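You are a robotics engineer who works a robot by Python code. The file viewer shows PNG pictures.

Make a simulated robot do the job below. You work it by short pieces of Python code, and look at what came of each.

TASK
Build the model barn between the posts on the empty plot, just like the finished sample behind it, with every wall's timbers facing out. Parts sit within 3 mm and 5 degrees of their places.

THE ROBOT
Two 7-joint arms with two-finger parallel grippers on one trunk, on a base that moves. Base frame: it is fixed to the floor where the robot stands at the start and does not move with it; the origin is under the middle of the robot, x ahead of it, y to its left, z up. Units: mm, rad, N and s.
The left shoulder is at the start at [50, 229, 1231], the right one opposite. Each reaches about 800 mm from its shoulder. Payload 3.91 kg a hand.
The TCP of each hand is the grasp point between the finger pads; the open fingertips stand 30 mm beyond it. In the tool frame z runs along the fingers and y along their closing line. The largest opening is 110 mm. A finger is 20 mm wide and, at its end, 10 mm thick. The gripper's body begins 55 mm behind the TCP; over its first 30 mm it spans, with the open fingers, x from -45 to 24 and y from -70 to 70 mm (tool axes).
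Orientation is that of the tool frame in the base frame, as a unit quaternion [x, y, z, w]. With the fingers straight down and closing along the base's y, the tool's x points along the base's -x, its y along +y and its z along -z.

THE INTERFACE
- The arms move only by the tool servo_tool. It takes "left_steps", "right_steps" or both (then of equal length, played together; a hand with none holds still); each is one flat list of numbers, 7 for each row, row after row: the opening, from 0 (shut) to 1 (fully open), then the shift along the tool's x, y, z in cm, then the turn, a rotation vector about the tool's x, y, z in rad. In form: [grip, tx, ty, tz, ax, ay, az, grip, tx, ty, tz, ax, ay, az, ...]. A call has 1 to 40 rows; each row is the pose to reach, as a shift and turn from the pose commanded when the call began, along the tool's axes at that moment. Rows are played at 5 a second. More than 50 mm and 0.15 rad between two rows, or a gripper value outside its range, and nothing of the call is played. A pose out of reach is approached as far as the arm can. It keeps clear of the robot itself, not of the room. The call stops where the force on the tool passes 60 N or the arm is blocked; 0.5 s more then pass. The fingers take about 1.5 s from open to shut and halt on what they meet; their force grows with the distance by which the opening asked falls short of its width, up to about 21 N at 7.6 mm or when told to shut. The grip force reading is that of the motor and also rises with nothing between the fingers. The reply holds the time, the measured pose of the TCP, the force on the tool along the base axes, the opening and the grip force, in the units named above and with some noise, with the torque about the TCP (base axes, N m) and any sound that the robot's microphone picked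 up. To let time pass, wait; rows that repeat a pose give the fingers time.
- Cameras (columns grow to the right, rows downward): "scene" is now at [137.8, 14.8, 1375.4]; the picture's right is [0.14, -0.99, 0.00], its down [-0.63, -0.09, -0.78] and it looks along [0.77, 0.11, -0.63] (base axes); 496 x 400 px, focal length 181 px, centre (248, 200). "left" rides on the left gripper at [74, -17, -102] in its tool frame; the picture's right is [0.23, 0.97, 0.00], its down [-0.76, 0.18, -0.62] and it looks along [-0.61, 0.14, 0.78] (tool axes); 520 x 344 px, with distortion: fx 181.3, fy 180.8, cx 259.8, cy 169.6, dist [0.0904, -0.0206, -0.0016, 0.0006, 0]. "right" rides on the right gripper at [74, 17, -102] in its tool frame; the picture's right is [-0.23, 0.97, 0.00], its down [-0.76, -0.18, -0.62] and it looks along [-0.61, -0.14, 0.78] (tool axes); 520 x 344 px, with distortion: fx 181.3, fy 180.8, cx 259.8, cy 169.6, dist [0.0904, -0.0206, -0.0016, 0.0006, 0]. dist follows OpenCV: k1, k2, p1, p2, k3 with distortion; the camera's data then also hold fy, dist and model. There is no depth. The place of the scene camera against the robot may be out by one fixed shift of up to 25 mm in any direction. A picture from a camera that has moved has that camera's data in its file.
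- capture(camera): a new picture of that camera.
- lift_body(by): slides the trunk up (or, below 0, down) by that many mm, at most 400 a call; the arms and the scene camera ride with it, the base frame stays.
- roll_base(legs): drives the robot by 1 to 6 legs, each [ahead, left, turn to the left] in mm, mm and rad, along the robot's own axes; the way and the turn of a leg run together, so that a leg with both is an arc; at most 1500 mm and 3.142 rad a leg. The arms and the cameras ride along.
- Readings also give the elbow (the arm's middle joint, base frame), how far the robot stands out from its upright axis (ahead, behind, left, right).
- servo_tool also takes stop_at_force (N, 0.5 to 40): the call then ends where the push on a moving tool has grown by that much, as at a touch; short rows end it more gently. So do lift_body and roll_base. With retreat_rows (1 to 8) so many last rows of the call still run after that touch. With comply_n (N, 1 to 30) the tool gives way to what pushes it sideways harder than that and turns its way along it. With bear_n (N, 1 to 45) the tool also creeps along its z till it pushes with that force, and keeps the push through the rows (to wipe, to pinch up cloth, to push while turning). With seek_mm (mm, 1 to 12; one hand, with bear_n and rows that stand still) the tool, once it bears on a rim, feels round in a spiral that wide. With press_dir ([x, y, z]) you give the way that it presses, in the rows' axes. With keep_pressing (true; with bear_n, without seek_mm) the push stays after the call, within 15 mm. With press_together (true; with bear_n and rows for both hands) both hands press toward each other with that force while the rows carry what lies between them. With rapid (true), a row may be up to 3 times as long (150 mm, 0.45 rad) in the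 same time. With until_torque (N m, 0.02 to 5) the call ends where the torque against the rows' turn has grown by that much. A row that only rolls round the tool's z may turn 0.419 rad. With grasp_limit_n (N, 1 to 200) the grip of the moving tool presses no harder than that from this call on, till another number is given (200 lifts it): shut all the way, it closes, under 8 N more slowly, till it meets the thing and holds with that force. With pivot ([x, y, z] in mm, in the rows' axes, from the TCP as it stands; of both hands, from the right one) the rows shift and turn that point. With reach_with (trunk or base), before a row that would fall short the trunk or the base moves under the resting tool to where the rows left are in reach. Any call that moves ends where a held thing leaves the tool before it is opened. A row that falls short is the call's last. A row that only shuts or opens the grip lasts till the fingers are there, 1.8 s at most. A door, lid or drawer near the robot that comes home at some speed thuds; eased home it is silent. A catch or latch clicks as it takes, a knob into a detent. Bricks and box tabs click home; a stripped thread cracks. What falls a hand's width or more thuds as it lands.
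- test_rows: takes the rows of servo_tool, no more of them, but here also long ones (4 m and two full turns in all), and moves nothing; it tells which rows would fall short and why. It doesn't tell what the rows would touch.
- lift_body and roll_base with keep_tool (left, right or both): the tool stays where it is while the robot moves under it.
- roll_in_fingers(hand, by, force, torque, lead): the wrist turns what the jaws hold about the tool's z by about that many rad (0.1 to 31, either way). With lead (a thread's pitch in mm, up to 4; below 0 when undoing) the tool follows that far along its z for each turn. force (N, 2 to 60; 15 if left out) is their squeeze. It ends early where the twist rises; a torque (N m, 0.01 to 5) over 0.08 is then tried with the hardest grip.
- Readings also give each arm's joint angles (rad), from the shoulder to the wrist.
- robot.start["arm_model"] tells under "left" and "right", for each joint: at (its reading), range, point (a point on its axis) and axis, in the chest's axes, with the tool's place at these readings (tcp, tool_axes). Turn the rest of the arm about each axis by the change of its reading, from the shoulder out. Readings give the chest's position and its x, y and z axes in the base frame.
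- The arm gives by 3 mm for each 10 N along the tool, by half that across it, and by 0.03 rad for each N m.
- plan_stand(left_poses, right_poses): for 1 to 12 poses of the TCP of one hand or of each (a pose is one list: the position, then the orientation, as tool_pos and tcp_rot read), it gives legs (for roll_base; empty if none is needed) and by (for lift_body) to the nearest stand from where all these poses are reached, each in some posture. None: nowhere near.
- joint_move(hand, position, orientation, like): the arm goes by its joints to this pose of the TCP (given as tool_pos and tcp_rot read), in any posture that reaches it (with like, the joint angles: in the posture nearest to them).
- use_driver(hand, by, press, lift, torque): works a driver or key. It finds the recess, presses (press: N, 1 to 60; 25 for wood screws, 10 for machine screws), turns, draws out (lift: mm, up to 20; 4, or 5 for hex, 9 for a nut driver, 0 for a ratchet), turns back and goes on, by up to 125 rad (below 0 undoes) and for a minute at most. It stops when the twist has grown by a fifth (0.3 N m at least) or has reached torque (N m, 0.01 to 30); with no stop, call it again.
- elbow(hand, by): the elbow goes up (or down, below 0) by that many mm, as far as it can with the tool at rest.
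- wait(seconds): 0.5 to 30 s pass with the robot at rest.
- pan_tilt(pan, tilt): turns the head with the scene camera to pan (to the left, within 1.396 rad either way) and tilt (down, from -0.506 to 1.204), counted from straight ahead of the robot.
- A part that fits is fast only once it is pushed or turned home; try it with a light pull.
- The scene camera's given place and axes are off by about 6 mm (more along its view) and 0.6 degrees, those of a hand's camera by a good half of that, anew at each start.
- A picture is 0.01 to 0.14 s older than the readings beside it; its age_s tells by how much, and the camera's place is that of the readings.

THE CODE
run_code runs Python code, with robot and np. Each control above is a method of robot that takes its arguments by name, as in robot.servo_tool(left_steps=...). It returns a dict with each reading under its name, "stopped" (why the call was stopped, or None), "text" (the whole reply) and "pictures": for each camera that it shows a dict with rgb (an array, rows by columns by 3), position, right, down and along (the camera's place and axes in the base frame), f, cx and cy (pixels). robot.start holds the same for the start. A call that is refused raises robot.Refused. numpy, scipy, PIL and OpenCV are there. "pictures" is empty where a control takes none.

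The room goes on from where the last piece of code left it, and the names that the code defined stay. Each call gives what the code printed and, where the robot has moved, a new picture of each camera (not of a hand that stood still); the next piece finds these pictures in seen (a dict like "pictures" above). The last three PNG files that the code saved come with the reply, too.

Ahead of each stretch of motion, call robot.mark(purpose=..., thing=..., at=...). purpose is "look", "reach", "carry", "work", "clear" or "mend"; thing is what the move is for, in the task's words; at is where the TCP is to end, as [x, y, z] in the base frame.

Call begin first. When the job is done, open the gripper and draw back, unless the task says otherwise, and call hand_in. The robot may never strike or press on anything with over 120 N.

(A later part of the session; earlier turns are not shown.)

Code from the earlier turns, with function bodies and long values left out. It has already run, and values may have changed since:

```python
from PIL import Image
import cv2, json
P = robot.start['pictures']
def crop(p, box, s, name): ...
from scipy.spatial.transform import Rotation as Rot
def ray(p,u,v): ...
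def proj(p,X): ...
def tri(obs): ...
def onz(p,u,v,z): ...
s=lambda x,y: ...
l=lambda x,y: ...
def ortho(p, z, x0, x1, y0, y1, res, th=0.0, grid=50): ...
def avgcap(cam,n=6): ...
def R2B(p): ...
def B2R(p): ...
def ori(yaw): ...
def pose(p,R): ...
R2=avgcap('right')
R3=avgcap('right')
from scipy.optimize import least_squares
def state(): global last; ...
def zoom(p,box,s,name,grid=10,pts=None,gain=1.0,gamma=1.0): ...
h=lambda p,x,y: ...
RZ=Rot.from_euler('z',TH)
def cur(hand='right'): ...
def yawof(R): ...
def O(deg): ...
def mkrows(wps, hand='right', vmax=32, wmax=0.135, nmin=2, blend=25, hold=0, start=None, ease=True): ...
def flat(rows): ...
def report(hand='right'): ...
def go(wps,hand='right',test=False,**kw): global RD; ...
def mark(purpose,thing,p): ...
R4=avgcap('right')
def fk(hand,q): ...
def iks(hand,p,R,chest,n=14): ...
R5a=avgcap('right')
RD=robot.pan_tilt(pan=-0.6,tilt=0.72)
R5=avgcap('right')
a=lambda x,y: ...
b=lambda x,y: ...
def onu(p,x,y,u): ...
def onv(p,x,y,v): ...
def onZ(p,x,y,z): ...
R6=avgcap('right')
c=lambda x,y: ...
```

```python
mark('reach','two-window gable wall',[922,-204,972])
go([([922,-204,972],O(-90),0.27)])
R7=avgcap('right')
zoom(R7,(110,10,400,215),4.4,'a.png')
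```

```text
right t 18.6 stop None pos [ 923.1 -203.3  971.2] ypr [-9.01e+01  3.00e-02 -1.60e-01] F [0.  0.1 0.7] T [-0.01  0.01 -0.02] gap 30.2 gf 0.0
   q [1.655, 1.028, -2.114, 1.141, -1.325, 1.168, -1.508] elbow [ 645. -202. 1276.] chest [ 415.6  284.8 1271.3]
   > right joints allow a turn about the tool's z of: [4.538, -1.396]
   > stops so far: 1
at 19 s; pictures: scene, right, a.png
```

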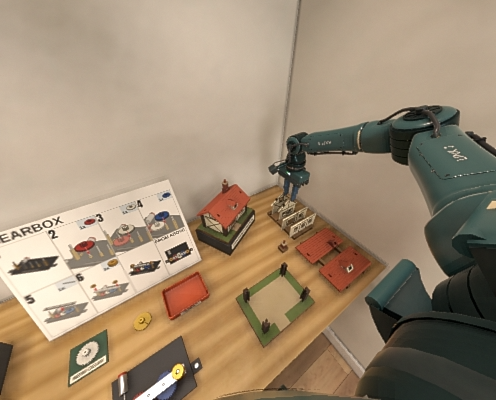

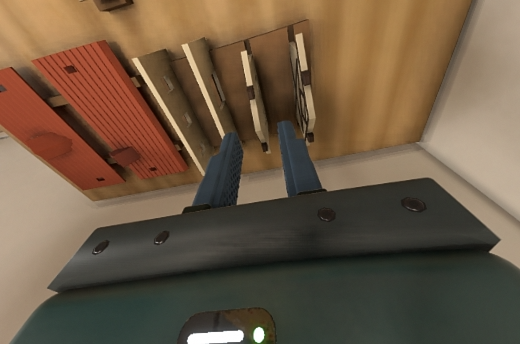

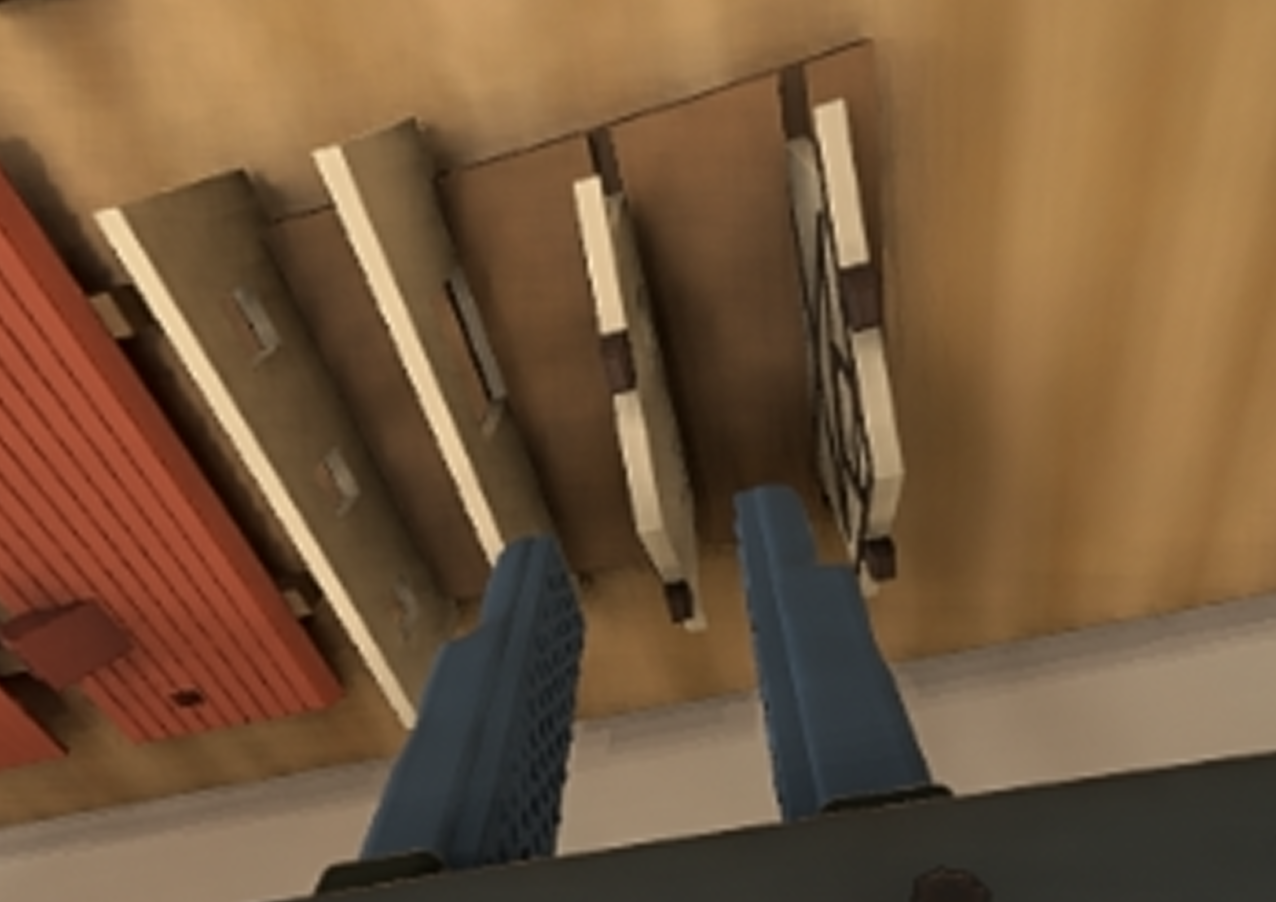

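```python
ims=[zoom(R4,(272,12,312,57),14,None,gamma=0.6),zoom(R5a,(178,5,218,50),14,None,gamma=0.6),zoom(R3,(215,10,255,55),14,None,gamma=0.6)]
Image.fromarray(np.hstack(ims)).save('a.png')
zoom(R7,(225,15,325,165),8,'b.png',gamma=0.8)
zoom(R7,(205,110,315,200),10,'c.png',gamma=0.7)
```

```text
at 19 s; pictures: a.png, b.png, c.png
```

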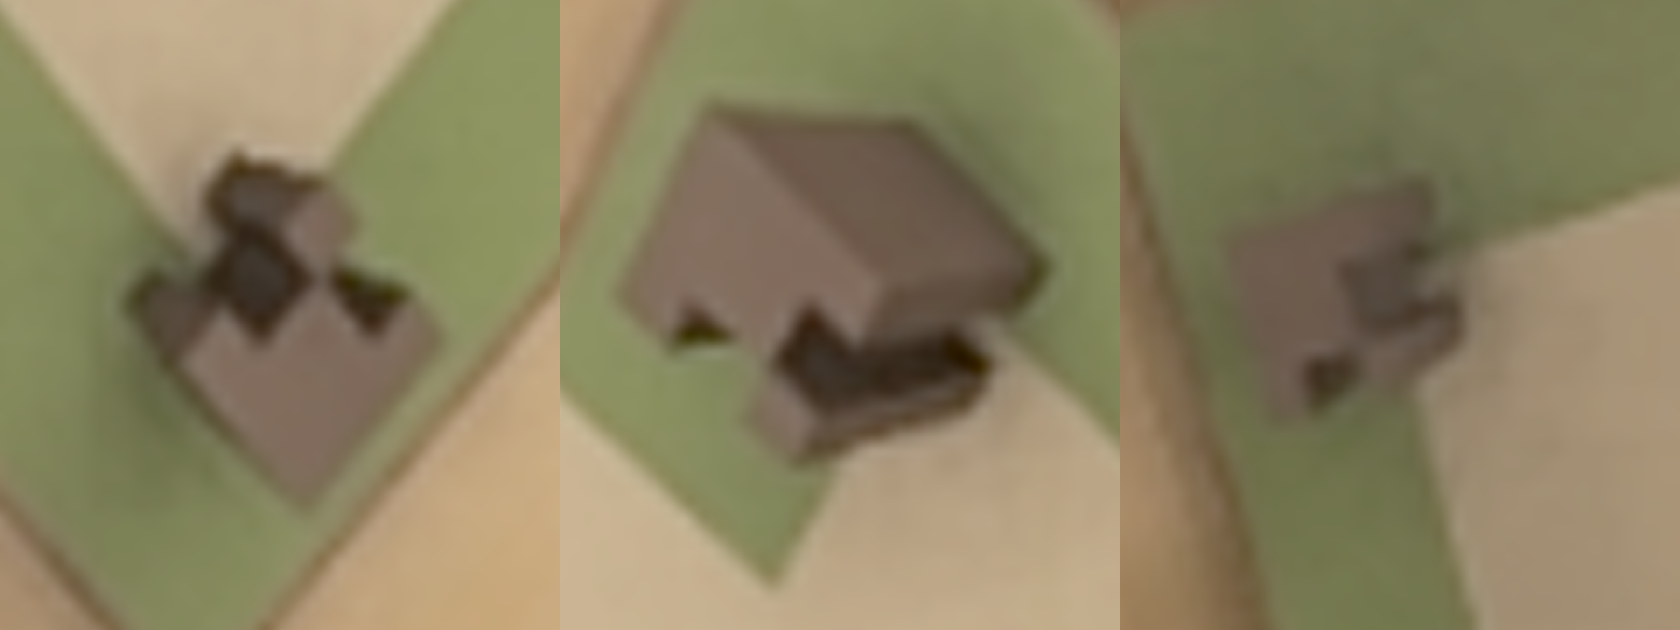

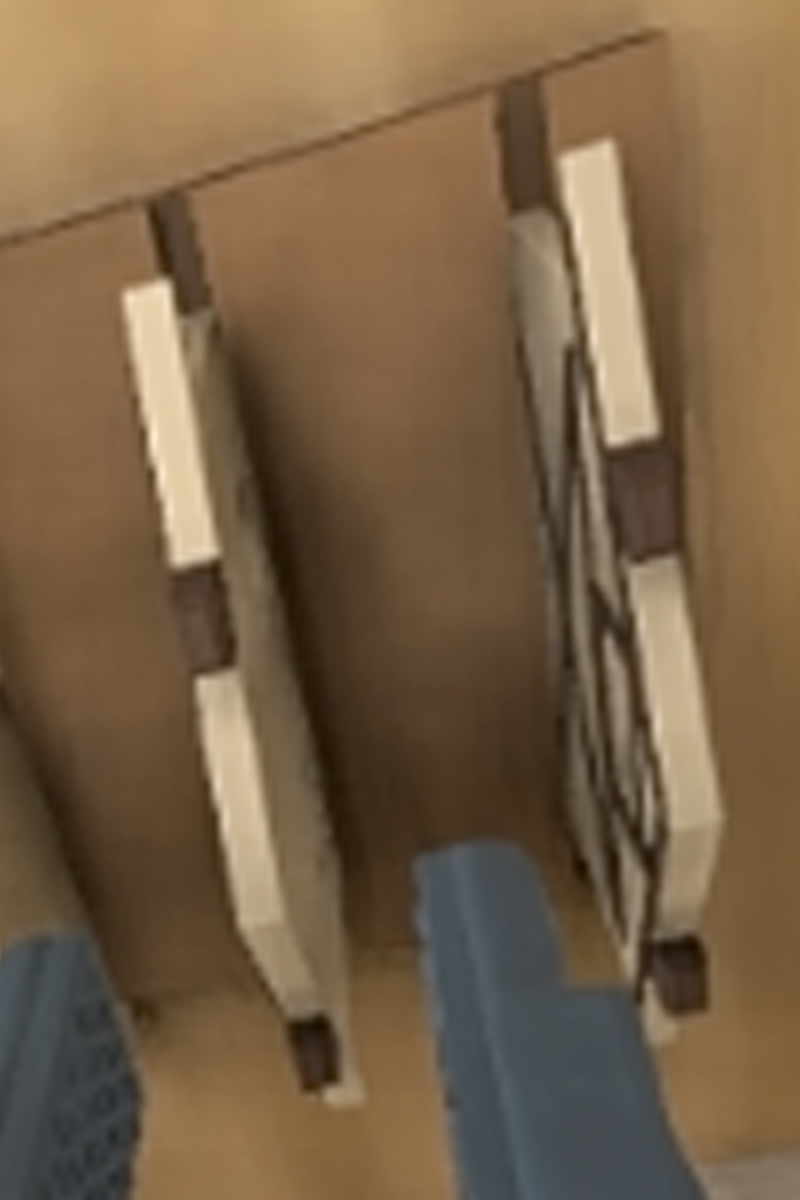

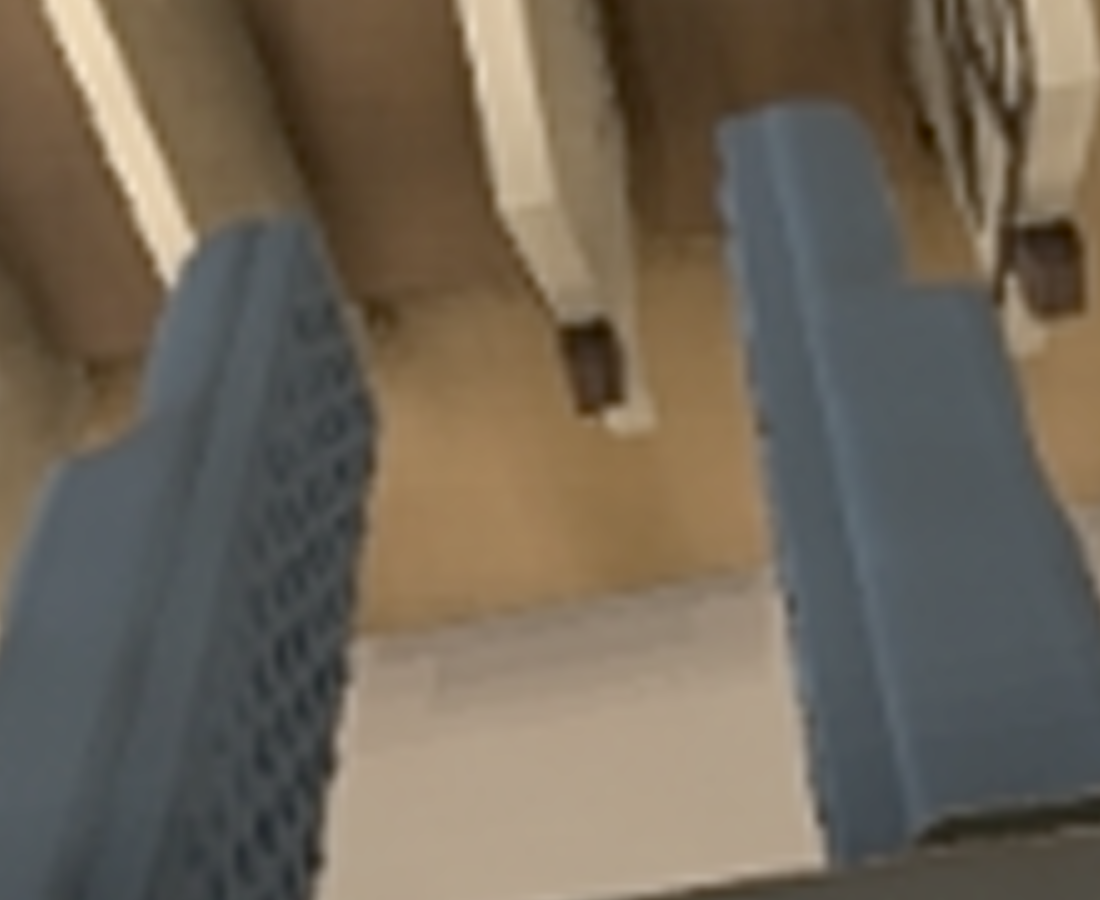

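```python
from scipy.ndimage import map_coordinates, binary_dilation, gaussian_filter1d
RZm=RZ.as_matrix()
def rotm(v): return Rot.from_rotvec(v).as_matrix()
def rz(a): c,s_=np.cos(a),np.sin(a); return np.array([[c,-s_,0],[s_,c,0],[0,0,1.]])
def rx(a): c,s_=np.cos(a),np.sin(a); return np.array([[1,0,0],[0,c,-s_],[0,s_,c]])
def ry(a): c,s_=np.cos(a),np.sin(a); return np.array([[c,0,s_],[0,1,0],[-s_,0,c]])
PV={};PS={};P0={}
def par(n,v,s,force=False):
    if n not in PV or force: PV[n]=float(v); P0[n]=float(v)
    PS[n]=s
VIEWS={}
def gmask(p,cam):
    im=p['rgb'].astype(float); m=np.zeros(im.shape[:2],np.uint8)
    if cam=='right': cv2.fillPoly(m,[np.array([(0,344),(0,300),(45,286),(98,221),(180,208),(330,186),(432,174),(505,236),(520,250),(520,344)])],1)
    if cam=='left': cv2.fillPoly(m,[np.array([(0,344),(0,250),(45,210),(80,172),(130,178),(410,218),(450,275),(520,330),(520,344)])],1)
    m=(m>0)|(im[...,2]>im[...,0]+6)
    return binary_dilation(m,iterations=3)
def addview(n,p,stand,objs,cam='right',w=1.0):
    Rc=RZm.T@np.stack([p['right'],p['down'],p['along']],1); U,_,Vt=np.linalg.svd(Rc)
    VIEWS[n]=dict(p=p,R=U@Vt,o=RZm.T@np.array(p['position']),stand=stand,objs=objs,cam=cam,mask=gmask(p,cam),w=w,img=p['rgb'].astype(np.float32))
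    for k in 'xyz': par(n+'.t'+k,0,0.3); par(n+'.r'+k,0,0.001)
    if stand:
        for k,s_ in (('x',1.5),('y',1.5),('z',0.4)): par(stand+'.t'+k,0,s_)
        par(stand+'.rz',0,0.003)
    for k in 'xyz': par(cam+'.t'+k,0,3 if cam!='scene' else 15); par(cam+'.r'+k,0,0.006 if cam!='scene' else 0.01)
    par(cam+'.f',0,0.3)
def campose(n,V):
    v=VIEWS[n]; c=v['cam']; g=lambda s_,t:np.array([V[s_+'.'+t+k] for k in 'xyz'])
    o=v['o']+v['R']@g(c,'t')+g(n,'t'); R=rotm(g(n,'r'))@v['R']@rotm(g(c,'r'))
    if v['stand']:
        Z=rz(V[v['stand']+'.rz']); c0=np.array([700,0,0.]); o=Z@(o-c0)+c0+g(v['stand'],'t'); R=Z@R
    return o,R
def vproj(n,X,V=None,pose=None):
    V=V or PV; v=VIEWS[n]; p=v['p']; o,R=pose or campose(n,V); Y=(np.atleast_2d(X)-o)@R
    z=np.maximum(Y[:,2],1e-3); x=Y[:,0]/z; y=Y[:,1]/z; df=V[v['cam']+'.f']
    if 'dist' in p:
        k1,k2,p1,p2,k3=p['dist']; r2=np.minimum(x*x+y*y,3.2); rad=1+k1*r2+k2*r2*r2
        x,y=x*rad+2*p1*x*y+p2*(r2+2*x*x), y*rad+p1*(r2+2*y*y)+2*p2*x*y
    return np.stack([p['cx']-.5+(p['f']+df)*x,p['cy']-.5+(p.get('fy',p['f'])+df)*y],1)
def vray(n,x,y):
    v=VIEWS[n]; p=v['p']; o,R=campose(n,PV); df=PV[v['cam']+'.f']
    K=np.array([[p['f']+df,0,p['cx']-.5],[0,p.get('fy',p['f'])+df,p['cy']-.5],[0,0,1.]])
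    a_,b_=cv2.undistortPointsIter(np.array([[[x,y]]],float),K,np.array(p.get('dist',np.zeros(5)),float),None,None,(3,50,1e-9))[0,0]
    d=R@[a_,b_,1]; return o,d/np.linalg.norm(d)
def vplane(n,x,y,ax,val):
    o,d=vray(n,x,y); return (o+d*(val-o[ax])/d[ax]).round(2)
def vtri(obs):
    A=np.zeros((3,3));b_=np.zeros(3); L=[]
    for n,x,y in obs:
        o,d=vray(n,x,y); M=np.eye(3)-np.outer(d,d); A+=M; b_+=M@o; L.append((o,M))
    X=np.linalg.solve(A,b_); return X.round(1),[round(float(np.linalg.norm(M@(X-o))),1) for o,M in L]
def prism(poly,a0,a1,axis=2):
    poly=np.array(poly,float); return np.insert(poly,axis,a0,1),np.insert(poly,axis,a1,1)
def pedges(A,B,sides=True,bottom=True):
    E=[np.stack([B,np.roll(B,-1,0)],1)]
    if bottom: E.append(np.stack([A,np.roll(A,-1,0)],1))
    if sides: E.append(np.stack([A,B],1))
    return np.concatenate(E)
def rect(x0,x1,y0,y1): return [(x0,y0),(x1,y0),(x1,y1),(x0,y1)]
# every model returns (edges, convex solids) in the room frame
def place(E,S,R,t): return np.concatenate(E)@R.T+t,[np.concatenate(s_)@R.T+t for s_ in S]
def m_plot(V,n=None):
    hu,hv,H=V['hu'],V['hv'],V['postH']; a_,g,d=V['postA'],V['grooveW']/2,V['grooveB']
    E=[];S=[]
    A,B=prism(rect(-V['plU'],V['plU'],-V['plV'],V['plV']),-6,0); S.append((A,B)); E.append(pedges(A,B,False,False))
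    fu,fv=V['flU'],V['flV']
    F=np.array([(-fu,V['pa'],0),(-fu,-fv,0),(fu,-fv,0),(fu,fv,0),(-fu,fv,0),(-fu,V['pb'],0)])
    E.append(np.stack([F[:-1],F[1:]],1)); E.append(np.array([[F[0],(-V['plU'],V['pa'],0)],[F[-1],(-V['plU'],V['pb'],0)]]))
    for su in (-1,1):
        for sv in (-1,1):
            f=lambda P_:[(su*(hu-x),sv*(hv-y)) for x,y in P_]
            E.append(pedges(*prism(f([(-a_,-a_),(a_,-a_),(a_,-g),(d,-g),(d,g),(a_,g),(a_,a_),(g,a_),(g,d),(-g,d),(-g,a_),(-a_,a_)]),0,H)))
            for q in (rect(-a_,d,-a_,d),rect(-a_,a_,-a_,-g),rect(-a_,-g,-a_,a_),rect(g,a_,g,a_)): S.append(prism(f(q),0,H))
    return place(E,S,rz(V['plot.a']),[V['plot.u'],V['plot.v'],V['plot.z']])
def opose(V,k): return rz(V[k+'.a'])@ry(V[k+'.p'])@rx(V[k+'.r']),np.array([V[k+'.u'],V[k+'.v'],V[k+'.z']])
def l_wall(V):   # x across, y along, z up from the foot
    A,B=prism(rect(-V['wallL'],V['wallL'],0,V['wallH']),-V['T']/2,V['T']/2,0); return [pedges(A,B)],[(A,B)]
def l_gable(V):
    L,H,W,Hs,Ha=V['gabL'],V['gabH'],V['gabW'],V['gabHs'],V['gabHa']; t=V['T']/2
    E=[pedges(*prism([(-L,0),(L,0),(L,H),(W,H),(W,Hs),(0,Ha),(-W,Hs),(-W,H),(-L,H)],-t,t,0))]
    S=[prism(rect(-L,L,0,H),-t,t,0),prism([(W,H),(W,Hs+.01),(0,Ha),(-W,Hs+.01),(-W,H)],-t,t,0)]
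    for sg in (-1,1):
        y,w=sg*V['pegY'],V['pegW']/2; zz=lambda y_:Ha-(Ha-Hs)*abs(y_)/W
        A,B=prism([(y-w,zz(y-w)),(y+w,zz(y+w)),(y+w,V['pegZ']),(y-w,V['pegZ'])],-V['pegT']/2,V['pegT']/2,0); S.append((A,B)); E.append(pedges(A,B))
    return E,S
def l_roof(V):   # x toward the ridge, y along, top face at z=0
    A,B=prism(rect(-V['rfU'],V['rfU'],-V['rfV'],V['rfV']),-V['rfT'],0); E=[pedges(A,B)]
    for sg in (-1,1):
        a_,b_=prism(rect(V['hoX']-V['hoL']/2,V['hoX']+V['hoL']/2,sg*V['hoY']-V['hoW']/2,sg*V['hoY']+V['hoW']/2),0,0); E.append(pedges(a_,b_,False,False))
    return E,[(A,B)]
MODELS={'plot':m_plot}
def addobj(k,lf,u,v,z,a=0,p=0,r=0,s=(10,10,10,.03,.02,.003),force=False):
    for nm,x,s_ in zip('uvzapr',(u,v,z,a,p,r),s): par(k+'.'+nm,x,s_,force)
    MODELS[k]=lambda V,n=None,k=k,lf=lf: place(*lf(V),*opose(V,k))
from scipy.spatial import ConvexHull
def visible(X,o,solids):
    ok=np.ones(len(X),bool); D=o-X
    for s_ in solids:
        eq=ConvexHull(s_,qhull_options='QJ').equations; num=-(X@eq[:,:3].T+eq[:,3]+0.08); den=D@eq[:,:3].T
        with np.errstate(all='ignore'): t=num/den
        t0=np.where(den<0,t,-9).max(1).clip(0,None); t1=np.where(den>0,t,9).min(1).clip(None,1)
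        ok&=~(t0<t1)
    return ok
def samples(n,step=2.5):
    v=VIEWS[n]; ms={k:MODELS[k](PV,n) for k in v['objs']}; sol=[s_ for m in ms.values() for s_ in m[1]]; o,R=campose(n,PV); out=[]
    for k,(E,_) in ms.items():
        A=vproj(n,E[:,0]);B=vproj(n,E[:,1]); ln=np.linalg.norm(A-B,axis=1).clip(0,400); I=[];Tt=[]
        for i,l_ in enumerate(ln):
            if l_<2.5: continue
            m=max(1,int((l_-2)/step)); I+=[i]*m; Tt+=list((1+(np.arange(m)+.5)/m*(l_-2))/l_)
        if not I: continue
        I=np.array(I);Tt=np.array(Tt); X=E[I,0]+(E[I,1]-E[I,0])*Tt[:,None]; uv=vproj(n,X); H_,W_=v['mask'].shape
        ok=(uv[:,0]>3)&(uv[:,0]<W_-4)&(uv[:,1]>2)&(uv[:,1]<H_-4)&(((X-o)@R[:,2])>10)
        ok[ok]=~v['mask'][uv[ok,1].round().astype(int),uv[ok,0].round().astype(int)]
        if ok.any(): ok[ok]=visible(X[ok],o,sol)
        d=E[I,1]-E[I,0]; d/=np.linalg.norm(d,axis=1)[:,None]+1e-9; tg=vproj(n,X+0.1*d)-uv; tg/=np.linalg.norm(tg,axis=1)[:,None]+1e-12
        if ok.any(): out.append(dict(k=k,I=I[ok],T=Tt[ok],uv=uv[ok],tg=tg[ok]))
    return out
def measure(n,rad,sep=2.0,gmin=9):
    v=VIEWS[n]; out=samples(n); res=[]
    if not out: return res
    UV=np.concatenate([s_['uv'] for s_ in out]); TG=np.concatenate([s_['tg'] for s_ in out])
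    for s_ in out:
        uv,tg=s_['uv'],s_['tg']; nr=np.stack([-tg[:,1],tg[:,0]],1); ds=np.arange(-rad-1,rad+1.01,0.25)
        dd=UV[None]-uv[:,None]; dn=np.abs((dd*nr[:,None]).sum(2)); dt=np.abs((dd*tg[:,None]).sum(2)); pa=np.abs(tg@TG.T)>0.9
        crowd=((dn>0.25)&(dn<sep)&(dt<1.6)&pa).any(1)
        prof=0
        for al in (-1,0,1):
            q=uv[:,None]+nr[:,None]*ds[None,:,None]+tg[:,None]*al
            prof=prof+np.stack([map_coordinates(v['img'][...,c_],[q[...,1],q[...,0]],order=1,mode='nearest') for c_ in range(3)],-1)/3
        g=np.linalg.norm(gaussian_filter1d(prof,2.0,axis=1,order=1,mode='nearest'),axis=2)*4
        pk=(g[:,1:-1]>=g[:,:-2])&(g[:,1:-1]>g[:,2:])&(np.abs(ds[1:-1])<=rad)
        sc=np.where(pk,g[:,1:-1]*np.exp(-.5*(ds[1:-1]/(rad*.7))**2),0); j=sc.argmax(1)+1; ii=np.arange(len(j))
        y0,y1,y2=g[ii,j-1],g[ii,j],g[ii,j+1]; off=ds[j]+0.25*np.clip(0.5*(y0-y2)/(y0-2*y1+y2-1e-9),-1,1)
        ok=(sc.max(1)>0)&(y1>gmin)&~crowd
        if ok.any(): res.append(dict(n=n,k=s_['k'],I=s_['I'][ok],T=s_['T'][ok],nr=nr[ok],m=(uv+nr*off[:,None])[ok]))
    return res
def fit(views,free,rads=(3,2,1.5),sig=0.45,extra=None,quiet=False):
    names=[k for k in PV if PS[k]>0 and any(k==f or (f.endswith('.') and k.startswith(f)) for f in free)]
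    for rad in rads:
        M=[m for n in views for m in measure(n,rad)]
        def res(x):
            V=dict(PV); V.update(zip(names,x)); cache={}; cp={n:campose(n,V) for n in views}; o=[]
            for m in M:
                key=(m['k'],m['n']) if m['k'].startswith('h') else m['k']
                if key not in cache: cache[key]=MODELS[m['k']](V,m['n'])[0]
                E=cache[key]; X=E[m['I'],0]+(E[m['I'],1]-E[m['I'],0])*m['T'][:,None]
                e=((vproj(m['n'],X,V,cp[m['n']])-m['m'])*m['nr']).sum(1)/sig
                o.append(VIEWS[m['n']]['w']*np.sign(e)*np.sqrt(np.log1p(e*e)))
            o.append([(V[k]-P0[k])/PS[k] for k in names])
            if extra: o.append(extra(V))
            return np.concatenate(o)
        sc=np.array([min(PS[k],1.0) for k in names]); x=np.array([PV[k] for k in names])
        for it in range(4):
            f0=res(x); J=np.stack([(res(x+np.eye(len(x))[i]*sc[i]*1e-2)-f0)/1e-2 for i in range(len(x))],1)
            x=x-np.linalg.lstsq(J,f0,rcond=None)[0]*sc
        PV.update(zip(names,map(float,x)))
    N=sum(len(m['I']) for m in M); sd=np.sqrt(np.diag(np.linalg.inv(J.T@J)))*sc
    print('points',N,'rms',np.sqrt((res(x)[:N]**2).mean()).round(2))
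    if not quiet: print(', '.join('%s %.*f(%.*f)'%(k,4 if PS[k]<.2 else 2,PV[k],4 if PS[k]<.2 else 2,s_) for k,s_ in zip(names,sd) if k.split('.')[0] not in VIEWS))
def overlay(n,box,s,name=None,gamma=0.8):
    return zoom(VIEWS[n]['p'],box,s,name,pts=[q for o in samples(n,1.5) for q in o['uv']],gamma=gamma)
for k,v,s_ in [('plot.u',679,10),('plot.v',57,10),('plot.z',829,10),('plot.a',0,.02),('hu',45.5,3),('hv',71,3),('postH',55,8),('postA',8,1),('grooveW',6,.7),('grooveB',3,.7),('plU',69,4),('plV',95,4),('flU',45.5,3),('flV',71,3),('pa',1,3),('pb',38.6,3),
   ('wallL',68,4),('wallH',55,5),('T',4.5,1),('gabL',42,3),('gabH',55,3),('gabW',52,4),('gabHs',55.5,3),('gabHa',98,6),('pegY',26,4),('pegW',5,1),('pegZ',88,5),('pegT',4.5,1),
   ('rfU',41,3),('rfV',87,3),('rfT',4,1),('hoX',8,3),('hoL',11,2),('hoY',71,3),('hoW',7,2)]: par(k,v,s_)
addobj('roofF',l_roof,627,-207,837,s=(10,10,10,.03,.003,.003)); addobj('roofB',l_roof,735,-207,837,a=np.pi,s=(10,10,10,.03,.003,.003))
for k,u in (('w1',829),('w2',876)): addobj(k,l_wall,u,-204,828)
for k,u in (('g3',923),('g4',970)): addobj(k,l_gable,u,-204,828)
ALL=['plot','roofF','roofB','w1','w2','g3','g4']
addview('R2',R2,'sA',['plot','roofF','roofB']); addview('R3',R3,'sB',ALL); addview('R4',R4,'sB',ALL); addview('R5a',R5a,None,['plot','roofF']); addview('R5',R5,None,['plot','roofF']); addview('R6',R6,None,ALL[1:]); addview('R7',R7,None,ALL[1:])
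overlay('R3',(40,0,360,220),4,'a.png'); overlay('R5a',(90,0,320,210),4.5,'b.png'); overlay('R7',(10,10,330,200),4,'c.png')
```

```text
at 19 s; pictures: a.png, b.png, c.png
```

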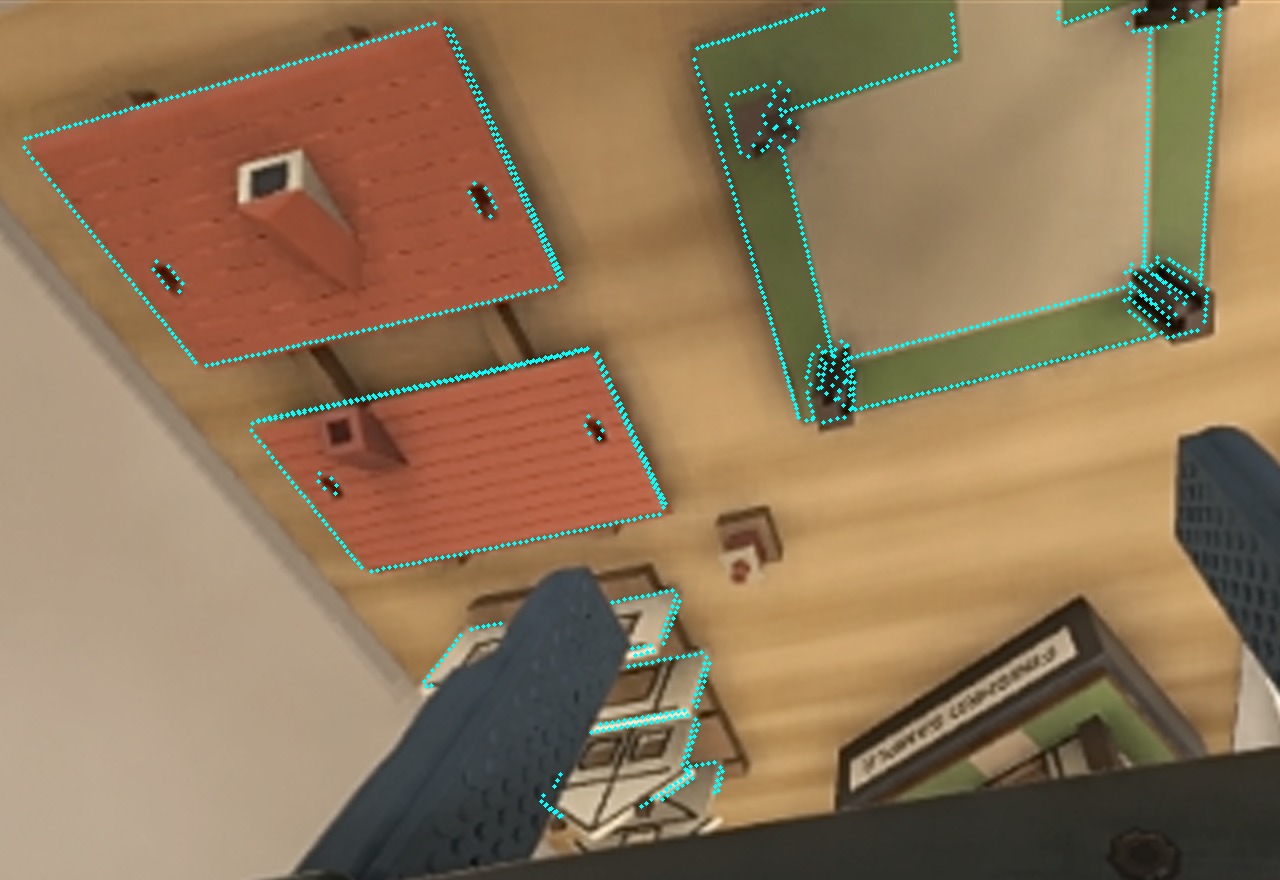

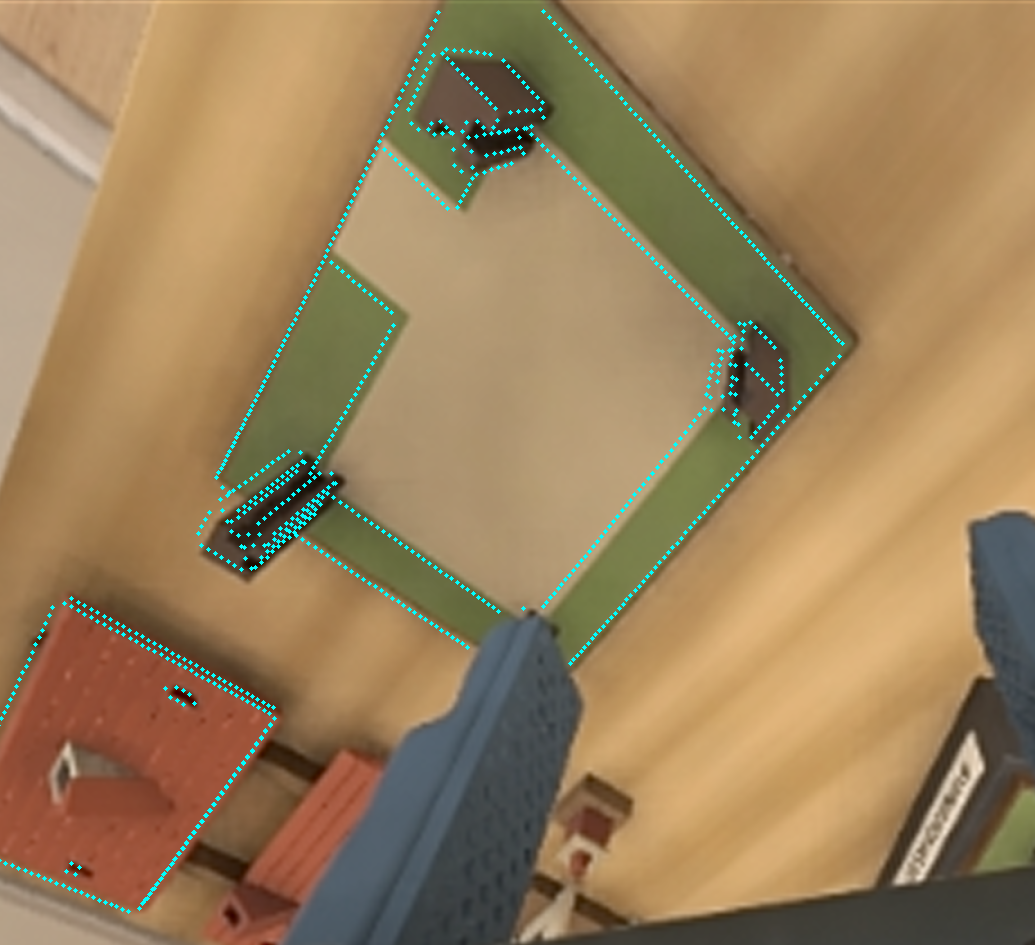

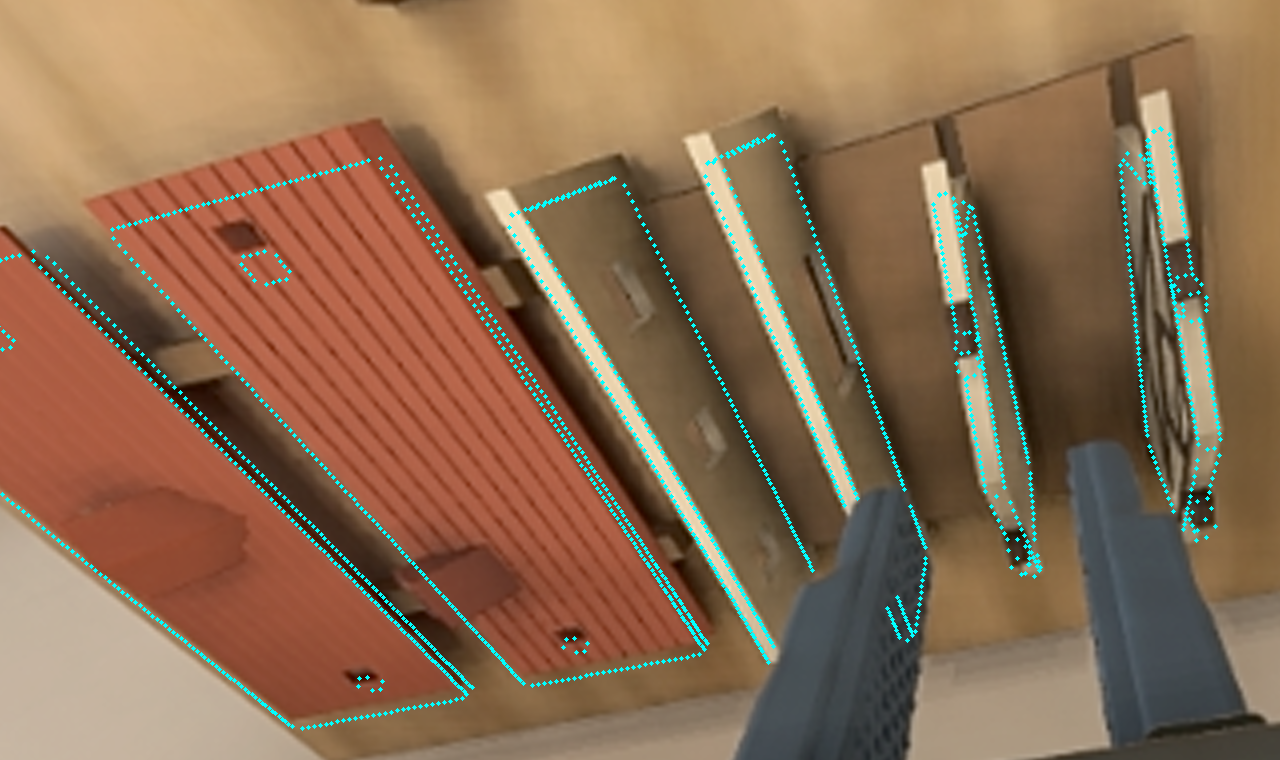

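```python
def objpt(V,k,l):
    if k=='plot': return rz(V['plot.a'])@np.array(l(V),float)+[V['plot.u'],V['plot.v'],V['plot.z']]
    R,t=opose(V,k); return R@np.array(l(V),float)+t
def rc(k,su,sv):
    sg=-1 if k=='roofB' else 1
    return (k,lambda V:(sg*su*V['rfU'],sg*sv*V['rfV'],0))
def rh(k,sv):
    sg=-1 if k=='roofB' else 1
    return (k,lambda V:(V['hoX'],sg*sv*V['hoY'],0))
wt=lambda k,sv:(k,lambda V:(0,sv*V['wallL'],V['wallH']))
gs=lambda k,sv:(k,lambda V:(0,sv*V['gabW'],V['gabHs']))
ga=lambda k:(k,lambda V:(0,0,V['gabHa']))
pc=lambda su,sv:('plot',lambda V:(su*V['plU'],sv*V['plV'],0))
pp=lambda k:('plot',lambda V:(-V['flU'],V[k],0))
PTS=[]
def addpts(n,x0,y0,s,L,off=0):
    for o,x,y in L: PTS.append((n,o,x0+x/s+off,y0+y/s+off))
addpts('R7',10,10,4,[(rc('roofB',-1,1),85,203),(rc('roofB',1,1),376,119),(rh('roofB',1),240,235),(rh('roofB',-1),571,637),(rh('roofF',-1),361,679),(wt('w1',1),498,192),(wt('w2',1),697,136),(gs('g3',1),934,163),(gs('g4',1),1155,92)])
addpts('R7',225,15,8,[(ga('g3'),262,924),(ga('g4'),695,824),(gs('g3',-1),347,1103)])
addpts('R6',170,50,5.5,[(wt('w1',1),414,266),(wt('w2',1),612,252),(wt('w1',-1),458,700),(wt('w2',-1),602,695),(gs('g3',1),806,307),(gs('g4',1),1008,290),(ga('g4'),1015,581),(rc('roofB',1,1),222,135),(rh('roofB',1),42,209)])
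addpts('R4',90,0,3.5,[(rc('roofF',-1,1),194,54),(rc('roofF',1,1),401,243),(rc('roofB',-1,1),464,298),(rc('roofB',1,1),601,415),(rh('roofF',1),310,210),(rh('roofF',-1),176,456),(rh('roofB',1),501,373),(pc(1,-1),686,220),(rc('roofF',1,-1),234,512),(wt('w1',1),657,556),(wt('w1',-1),490,695)])
addpts('R3',40,0,4,[(rc('roofF',-1,1),443,22),(rc('roofF',1,1),558,287),(rc('roofF',-1,-1),22,139),(rc('roofF',1,-1),203,366),(rc('roofB',-1,1),594,357),(rc('roofB',1,1),666,511),(rc('roofB',1,-1),372,573),(pc(-1,-1),694,47),(pc(1,-1),803,423),(pp('pa'),961,62),(rh('roofF',1),483,201),(rh('roofF',-1),166,277),(rh('roofB',1),597,431),(rh('roofB',-1),331,488)])
addpts('R5a',90,0,4.5,[(pc(1,1),855,340),(pc(-1,-1),219,478),(pp('pa'),409,314),(pp('pb'),465,212),(rc('roofF',-1,1),68,598),(rc('roofF',1,1),279,717),(rh('roofF',1),184,697)])
def ptres(V,pts=None,sig=0.7): return np.concatenate([(vproj(n,objpt(V,*o),V)[0]-(x,y))/sig for n,o,x,y in (pts or PTS)])
def pfit(free,pts=None):
    names=[k for k in PV if PS[k]>0 and any(k==f or (f.endswith('.') and k.startswith(f)) for f in free)]
    def f(x):
        V=dict(PV);V.update(zip(names,x)); return np.r_[ptres(V,pts),[(V[k]-P0[k])/PS[k] for k in names]]
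    s_=least_squares(f,[PV[k] for k in names],x_scale=[PS[k] for k in names],max_nfev=12); PV.update(zip(names,map(float,s_.x)))
    print('pt rms px',0.7*np.sqrt((ptres(PV,pts)**2).mean())); print(', '.join('%s %.3f'%(k,PV[k]) for k in names if k.split('.')[0] not in VIEWS))
SHAPE=[k for k in PV if '.' not in k]
FREE=SHAPE+[k+'.' for k in ALL+list(VIEWS)+['right','sA','sB']]
import time; t0=time.time(); pfit(FREE); print(time.time()-t0)
fit(list(VIEWS),FREE,rads=(2.5,1.8,1.3)); print(time.time()-t0)
overlay('R3',(40,0,360,220),4,'a.png'); overlay('R5a',(90,0,320,210),4.5,'b.png'); overlay('R7',(10,10,330,200),4,'c.png')
```

```text
pt rms px 0.5070989262791227
plot.u 683.450, plot.v 57.361, plot.z 829.430, plot.a 0.007, hu 45.500, hv 71.000, postH 55.000, postA 8.000, grooveW 6.000, grooveB 3.000, plU 69.203, plV 94.174, flU 43.551, flV 71.000, pa 1.613, pb 38.153, wallL 66.063, wallH 56.912, T 4.500, gabL 42.000, gabH 55.000, gabW 51.432, gabHs 56.596, gabHa 97.708, pegY 26.000, pegW 5.000, pegZ 88.000, pegT 4.500, rfU 40.489, rfV 85.048, rfT 4.000, hoX 8.521, hoL 11.000, hoY 70.790, hoW 7.000, roofF.u 632.308, roofF.v -204.456, roofF.z 838.512, roofF.a -0.003, roofF.p -0.001, roofF.r -0.001, roofB.u 741.421, roofB.v -203.562, roofB.z 839.489, roofB.a 3.140, roofB.p -0.003, roofB.r 0.000, w1.u 832.354, w1.v -202.249, w1.z 831.473, w1.a 0.000, w1.p 0.001, w1.r 0.000, w2.u 877.375, w2.v -201.930, w2.z 832.173, w2.a 0.003, w2.p 0.000, w2.r -0.000, g3.u 922.612, g3.v -201.698, g3.z 833.304, g3.a 0.001, g3.p -0.005, g3.r -0.000, g4.u 966.846, g4.v -201.151, g4.z 834.047, g4.a -0.008, g4.p -0.004, g4.r 0.000, sA.tx -0.000, sA.ty -0.000, sA.tz -0.000, sA.rz -0.000, right.tx -1.110, right.rx -0.001, right.ty 2.393, right.ry 0.003, right.tz 4.684, right.rz 0.002, right.f 0.015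, sB.tx 0.203, sB.ty 0.254, sB.tz 0.158, sB.rz -0.000
4.556596517562866
points 3090 rms 0.54
plot.u 688.77(0.73), plot.v 59.78(0.71), plot.z 833.36(2.39), plot.a 0.0063(0.0024), hu 45.54(0.13), hv 71.08(0.18), postH 63.46(0.39), postA 7.06(0.05), grooveW 5.68(0.16), grooveB 2.83(0.14), plU 70.35(0.18), plV 97.33(0.23), flU 46.05(0.13), flV 71.30(0.18), pa 1.83(0.17), pb 38.64(0.19), wallL 67.32(0.32), wallH 54.55(0.33), T 5.16(0.05), gabL 41.06(0.34), gabH 55.90(0.85), gabW 52.48(0.37), gabHs 54.48(0.71), gabHa 96.82(0.76), pegY 26.11(0.21), pegW 6.36(0.32), pegZ 85.66(0.75), pegT 4.83(0.27), rfU 41.20(0.10), rfV 86.41(0.24), rfT 1.32(0.64), hoX 8.49(0.18), hoL 10.92(0.33), hoY 71.29(0.22), hoW 6.25(0.21), roofF.u 636.30(0.57), roofF.v -206.15(0.57), roofF.z 842.47(2.37), roofF.a 0.0071(0.0025), roofF.p -0.0056(0.0025), roofF.r -0.0035(0.0017), roofB.u 745.74(0.64), roofB.v -203.90(0.66), roofB.z 845.39(2.36), roofB.a 3.1465(0.0026), roofB.p -0.0023(0.0026), roofB.r -0.0022(0.0018), w1.u 837.90(0.74), w1.v -203.06(0.81), w1.z 838.37(2.39), w1.a 0.0052(0.0027), w1.p -0.0061(0.0025), w1.r -0.0000(0.0020), w2.u 883.23(0.81), w2.v -203.01(0.89), w2.z 838.61(2.40), w2.a 0.0053(0.0028), w2.p -0.0012(0.0024), w2.r -0.0016(0.0024), g3.u 929.25(0.90), g3.v -202.31(1.00), g3.z 838.68(2.44), g3.a 0.0075(0.0032), g3.p -0.0058(0.0021), g3.r 0.0014(0.0027), g4.u 975.96(1.02), g4.v -202.81(1.12), g4.z 837.79(2.52), g4.a 0.0080(0.0034), g4.p -0.0186(0.0023), g4.r -0.0008(0.0027), sA.tx 0.51(0.73), sA.ty -2.95(0.76), sA.tz 0.44(0.33), sA.rz -0.0016(0.0017), right.tx 5.56(0.88), right.rx -0.0044(0.0009), right.ty 5.09(1.60), right.ry 0.0004(0.0017), right.tz -1.36(1.93), right.rz 0.0005(0.0019), right.f -0.42(0.21), sB.tx 1.51(0.57), sB.ty -2.92(0.61), sB.tz 0.21(0.27), sB.rz 0.0014(0.0010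)
17.22406768798828
at 19 s; pictures: a.png, b.png, c.png
```

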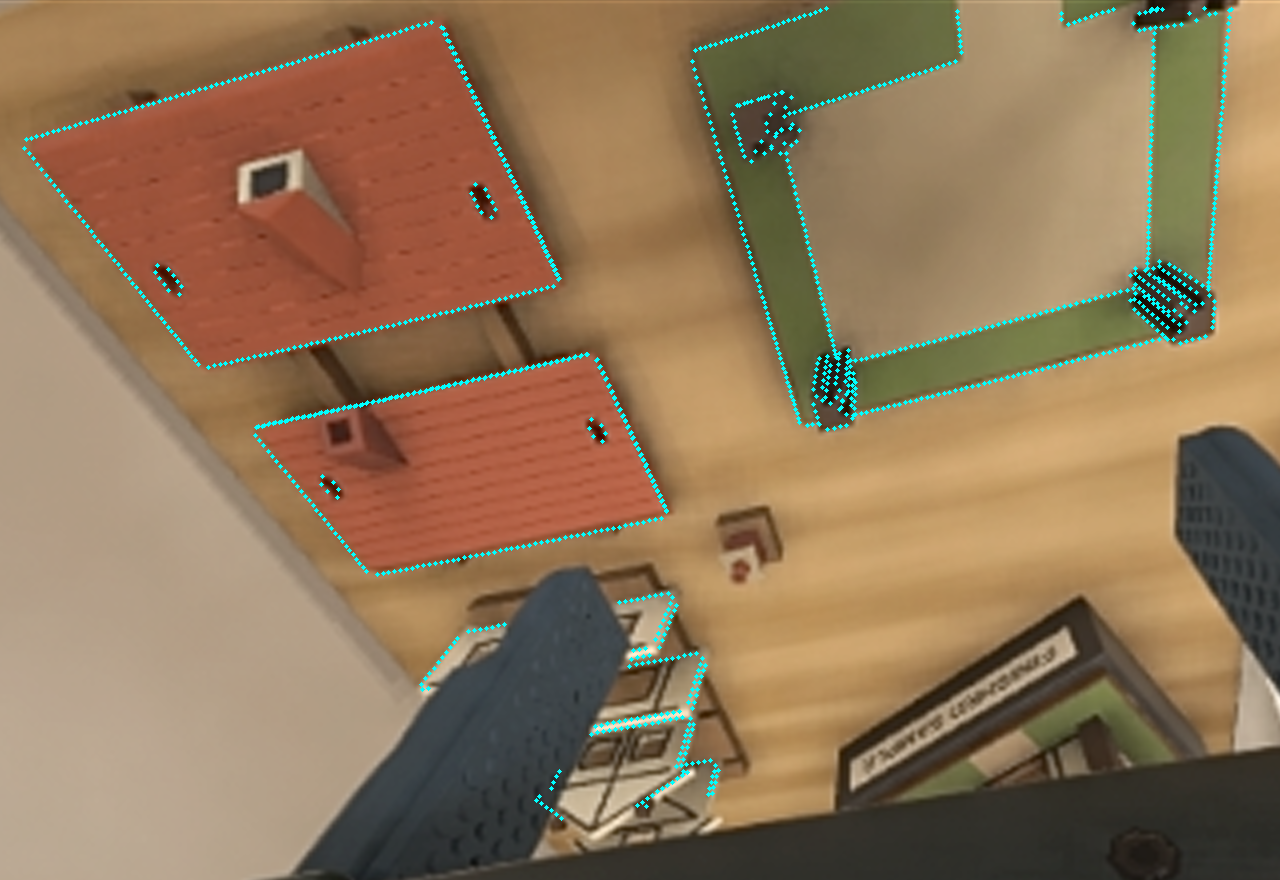

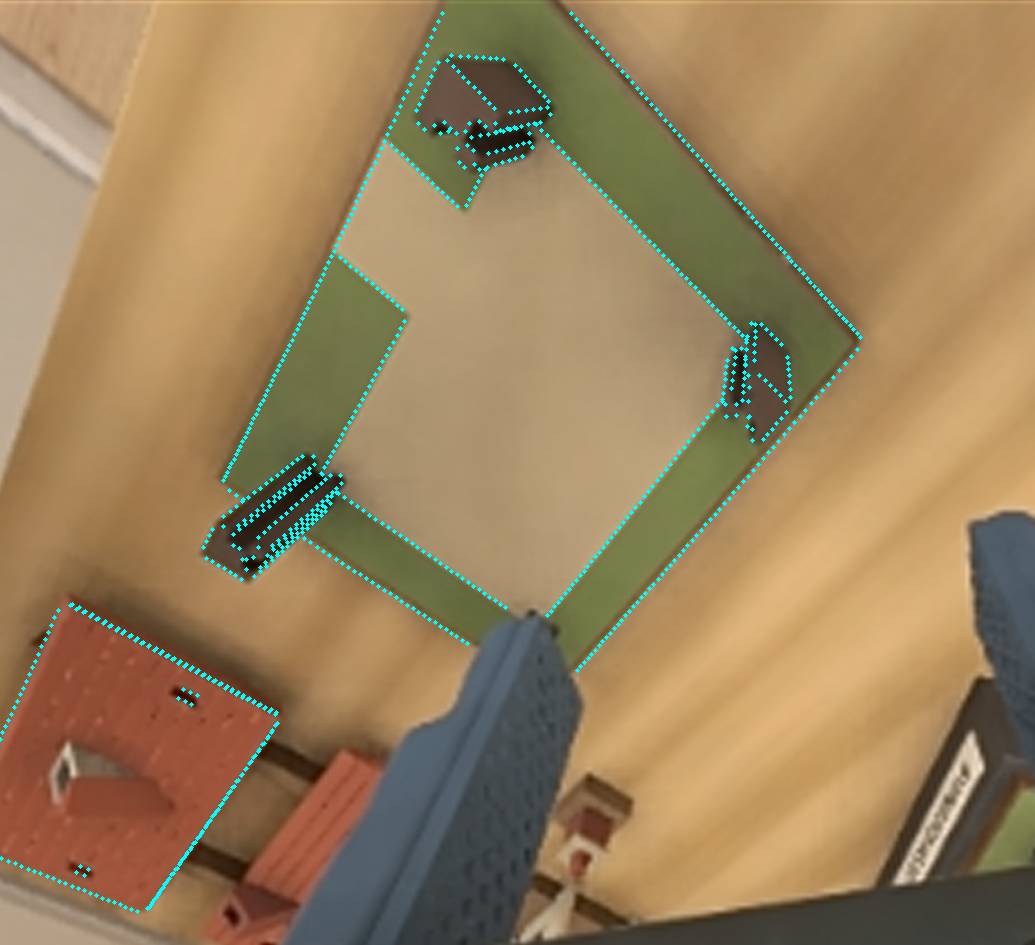

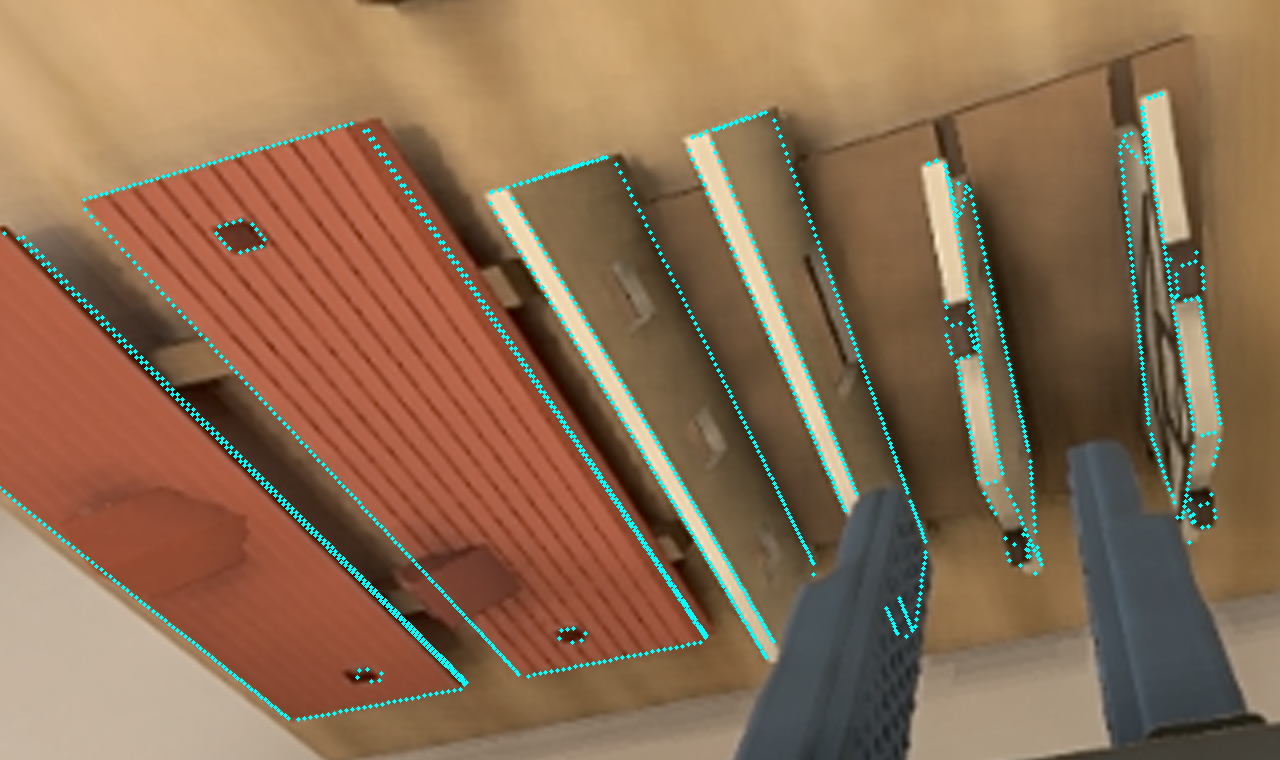

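```python
Image.fromarray(np.vstack([np.hstack([zoom(R3,(160,130,210,190),11,None,gamma=0.6),zoom(R3,(325,100,375,160),11,None,gamma=0.6)]),np.hstack([zoom(R4,(180,130,230,190),11,None,gamma=0.6),zoom(R4,(295,105,345,165),11,None,gamma=0.6)])])).save('a.png')
zoom(R6,(60,65,235,195),7,'b.png')
zoom(R7,(0,30,130,130),9,'c.png')
s0=robot.start; Rt=Rot.from_quat(s0['right_tcp_rot']).as_matrix(); p=P['right']
print(Rt.T@(p['position']-np.array(s0['right_tool_pos'])), Rt.T@np.stack([p['right'],p['down'],p['along']],1))
Rt=Rot.from_quat(RD['right_tcp_rot']).as_matrix(); p=R7
print(Rt.T@(p['position']-np.array(RD['right_tool_pos'])), Rt.T@np.stack([p['right'],p['down'],p['along']],1))
print(RD['right_tcp_rot'], [robot.capture(camera='right')['pictures']['right']['position'] for i in range(3)], RD['pictures'].keys())
```

```text
[  73.53405297   16.95296595 -100.8       ] [[-0.22545195 -0.76175608 -0.60737959]
 [ 0.97425285 -0.17727684 -0.13918552]
 [-0.0017     -0.6231      0.7821    ]]
[  74.70373014   17.98771445 -102.41720965] [[-2.28720904e-01 -7.60350214e-01 -6.07860130e-01]
 [ 9.73537829e-01 -1.78323584e-01 -1.43352323e-01]
 [ 6.88417067e-04 -6.24598064e-01  7.80965821e-01]]
[0.582, 0.813, -0.001, 0.001] [array([ 932.1,  183.6, 1073.4]), array([ 932.1,  183.6, 1073.4]), array([ 932.1,  183.6, 1073.4])] dict_keys([])
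at 19 s; pictures: a.png, b.png, c.png
```

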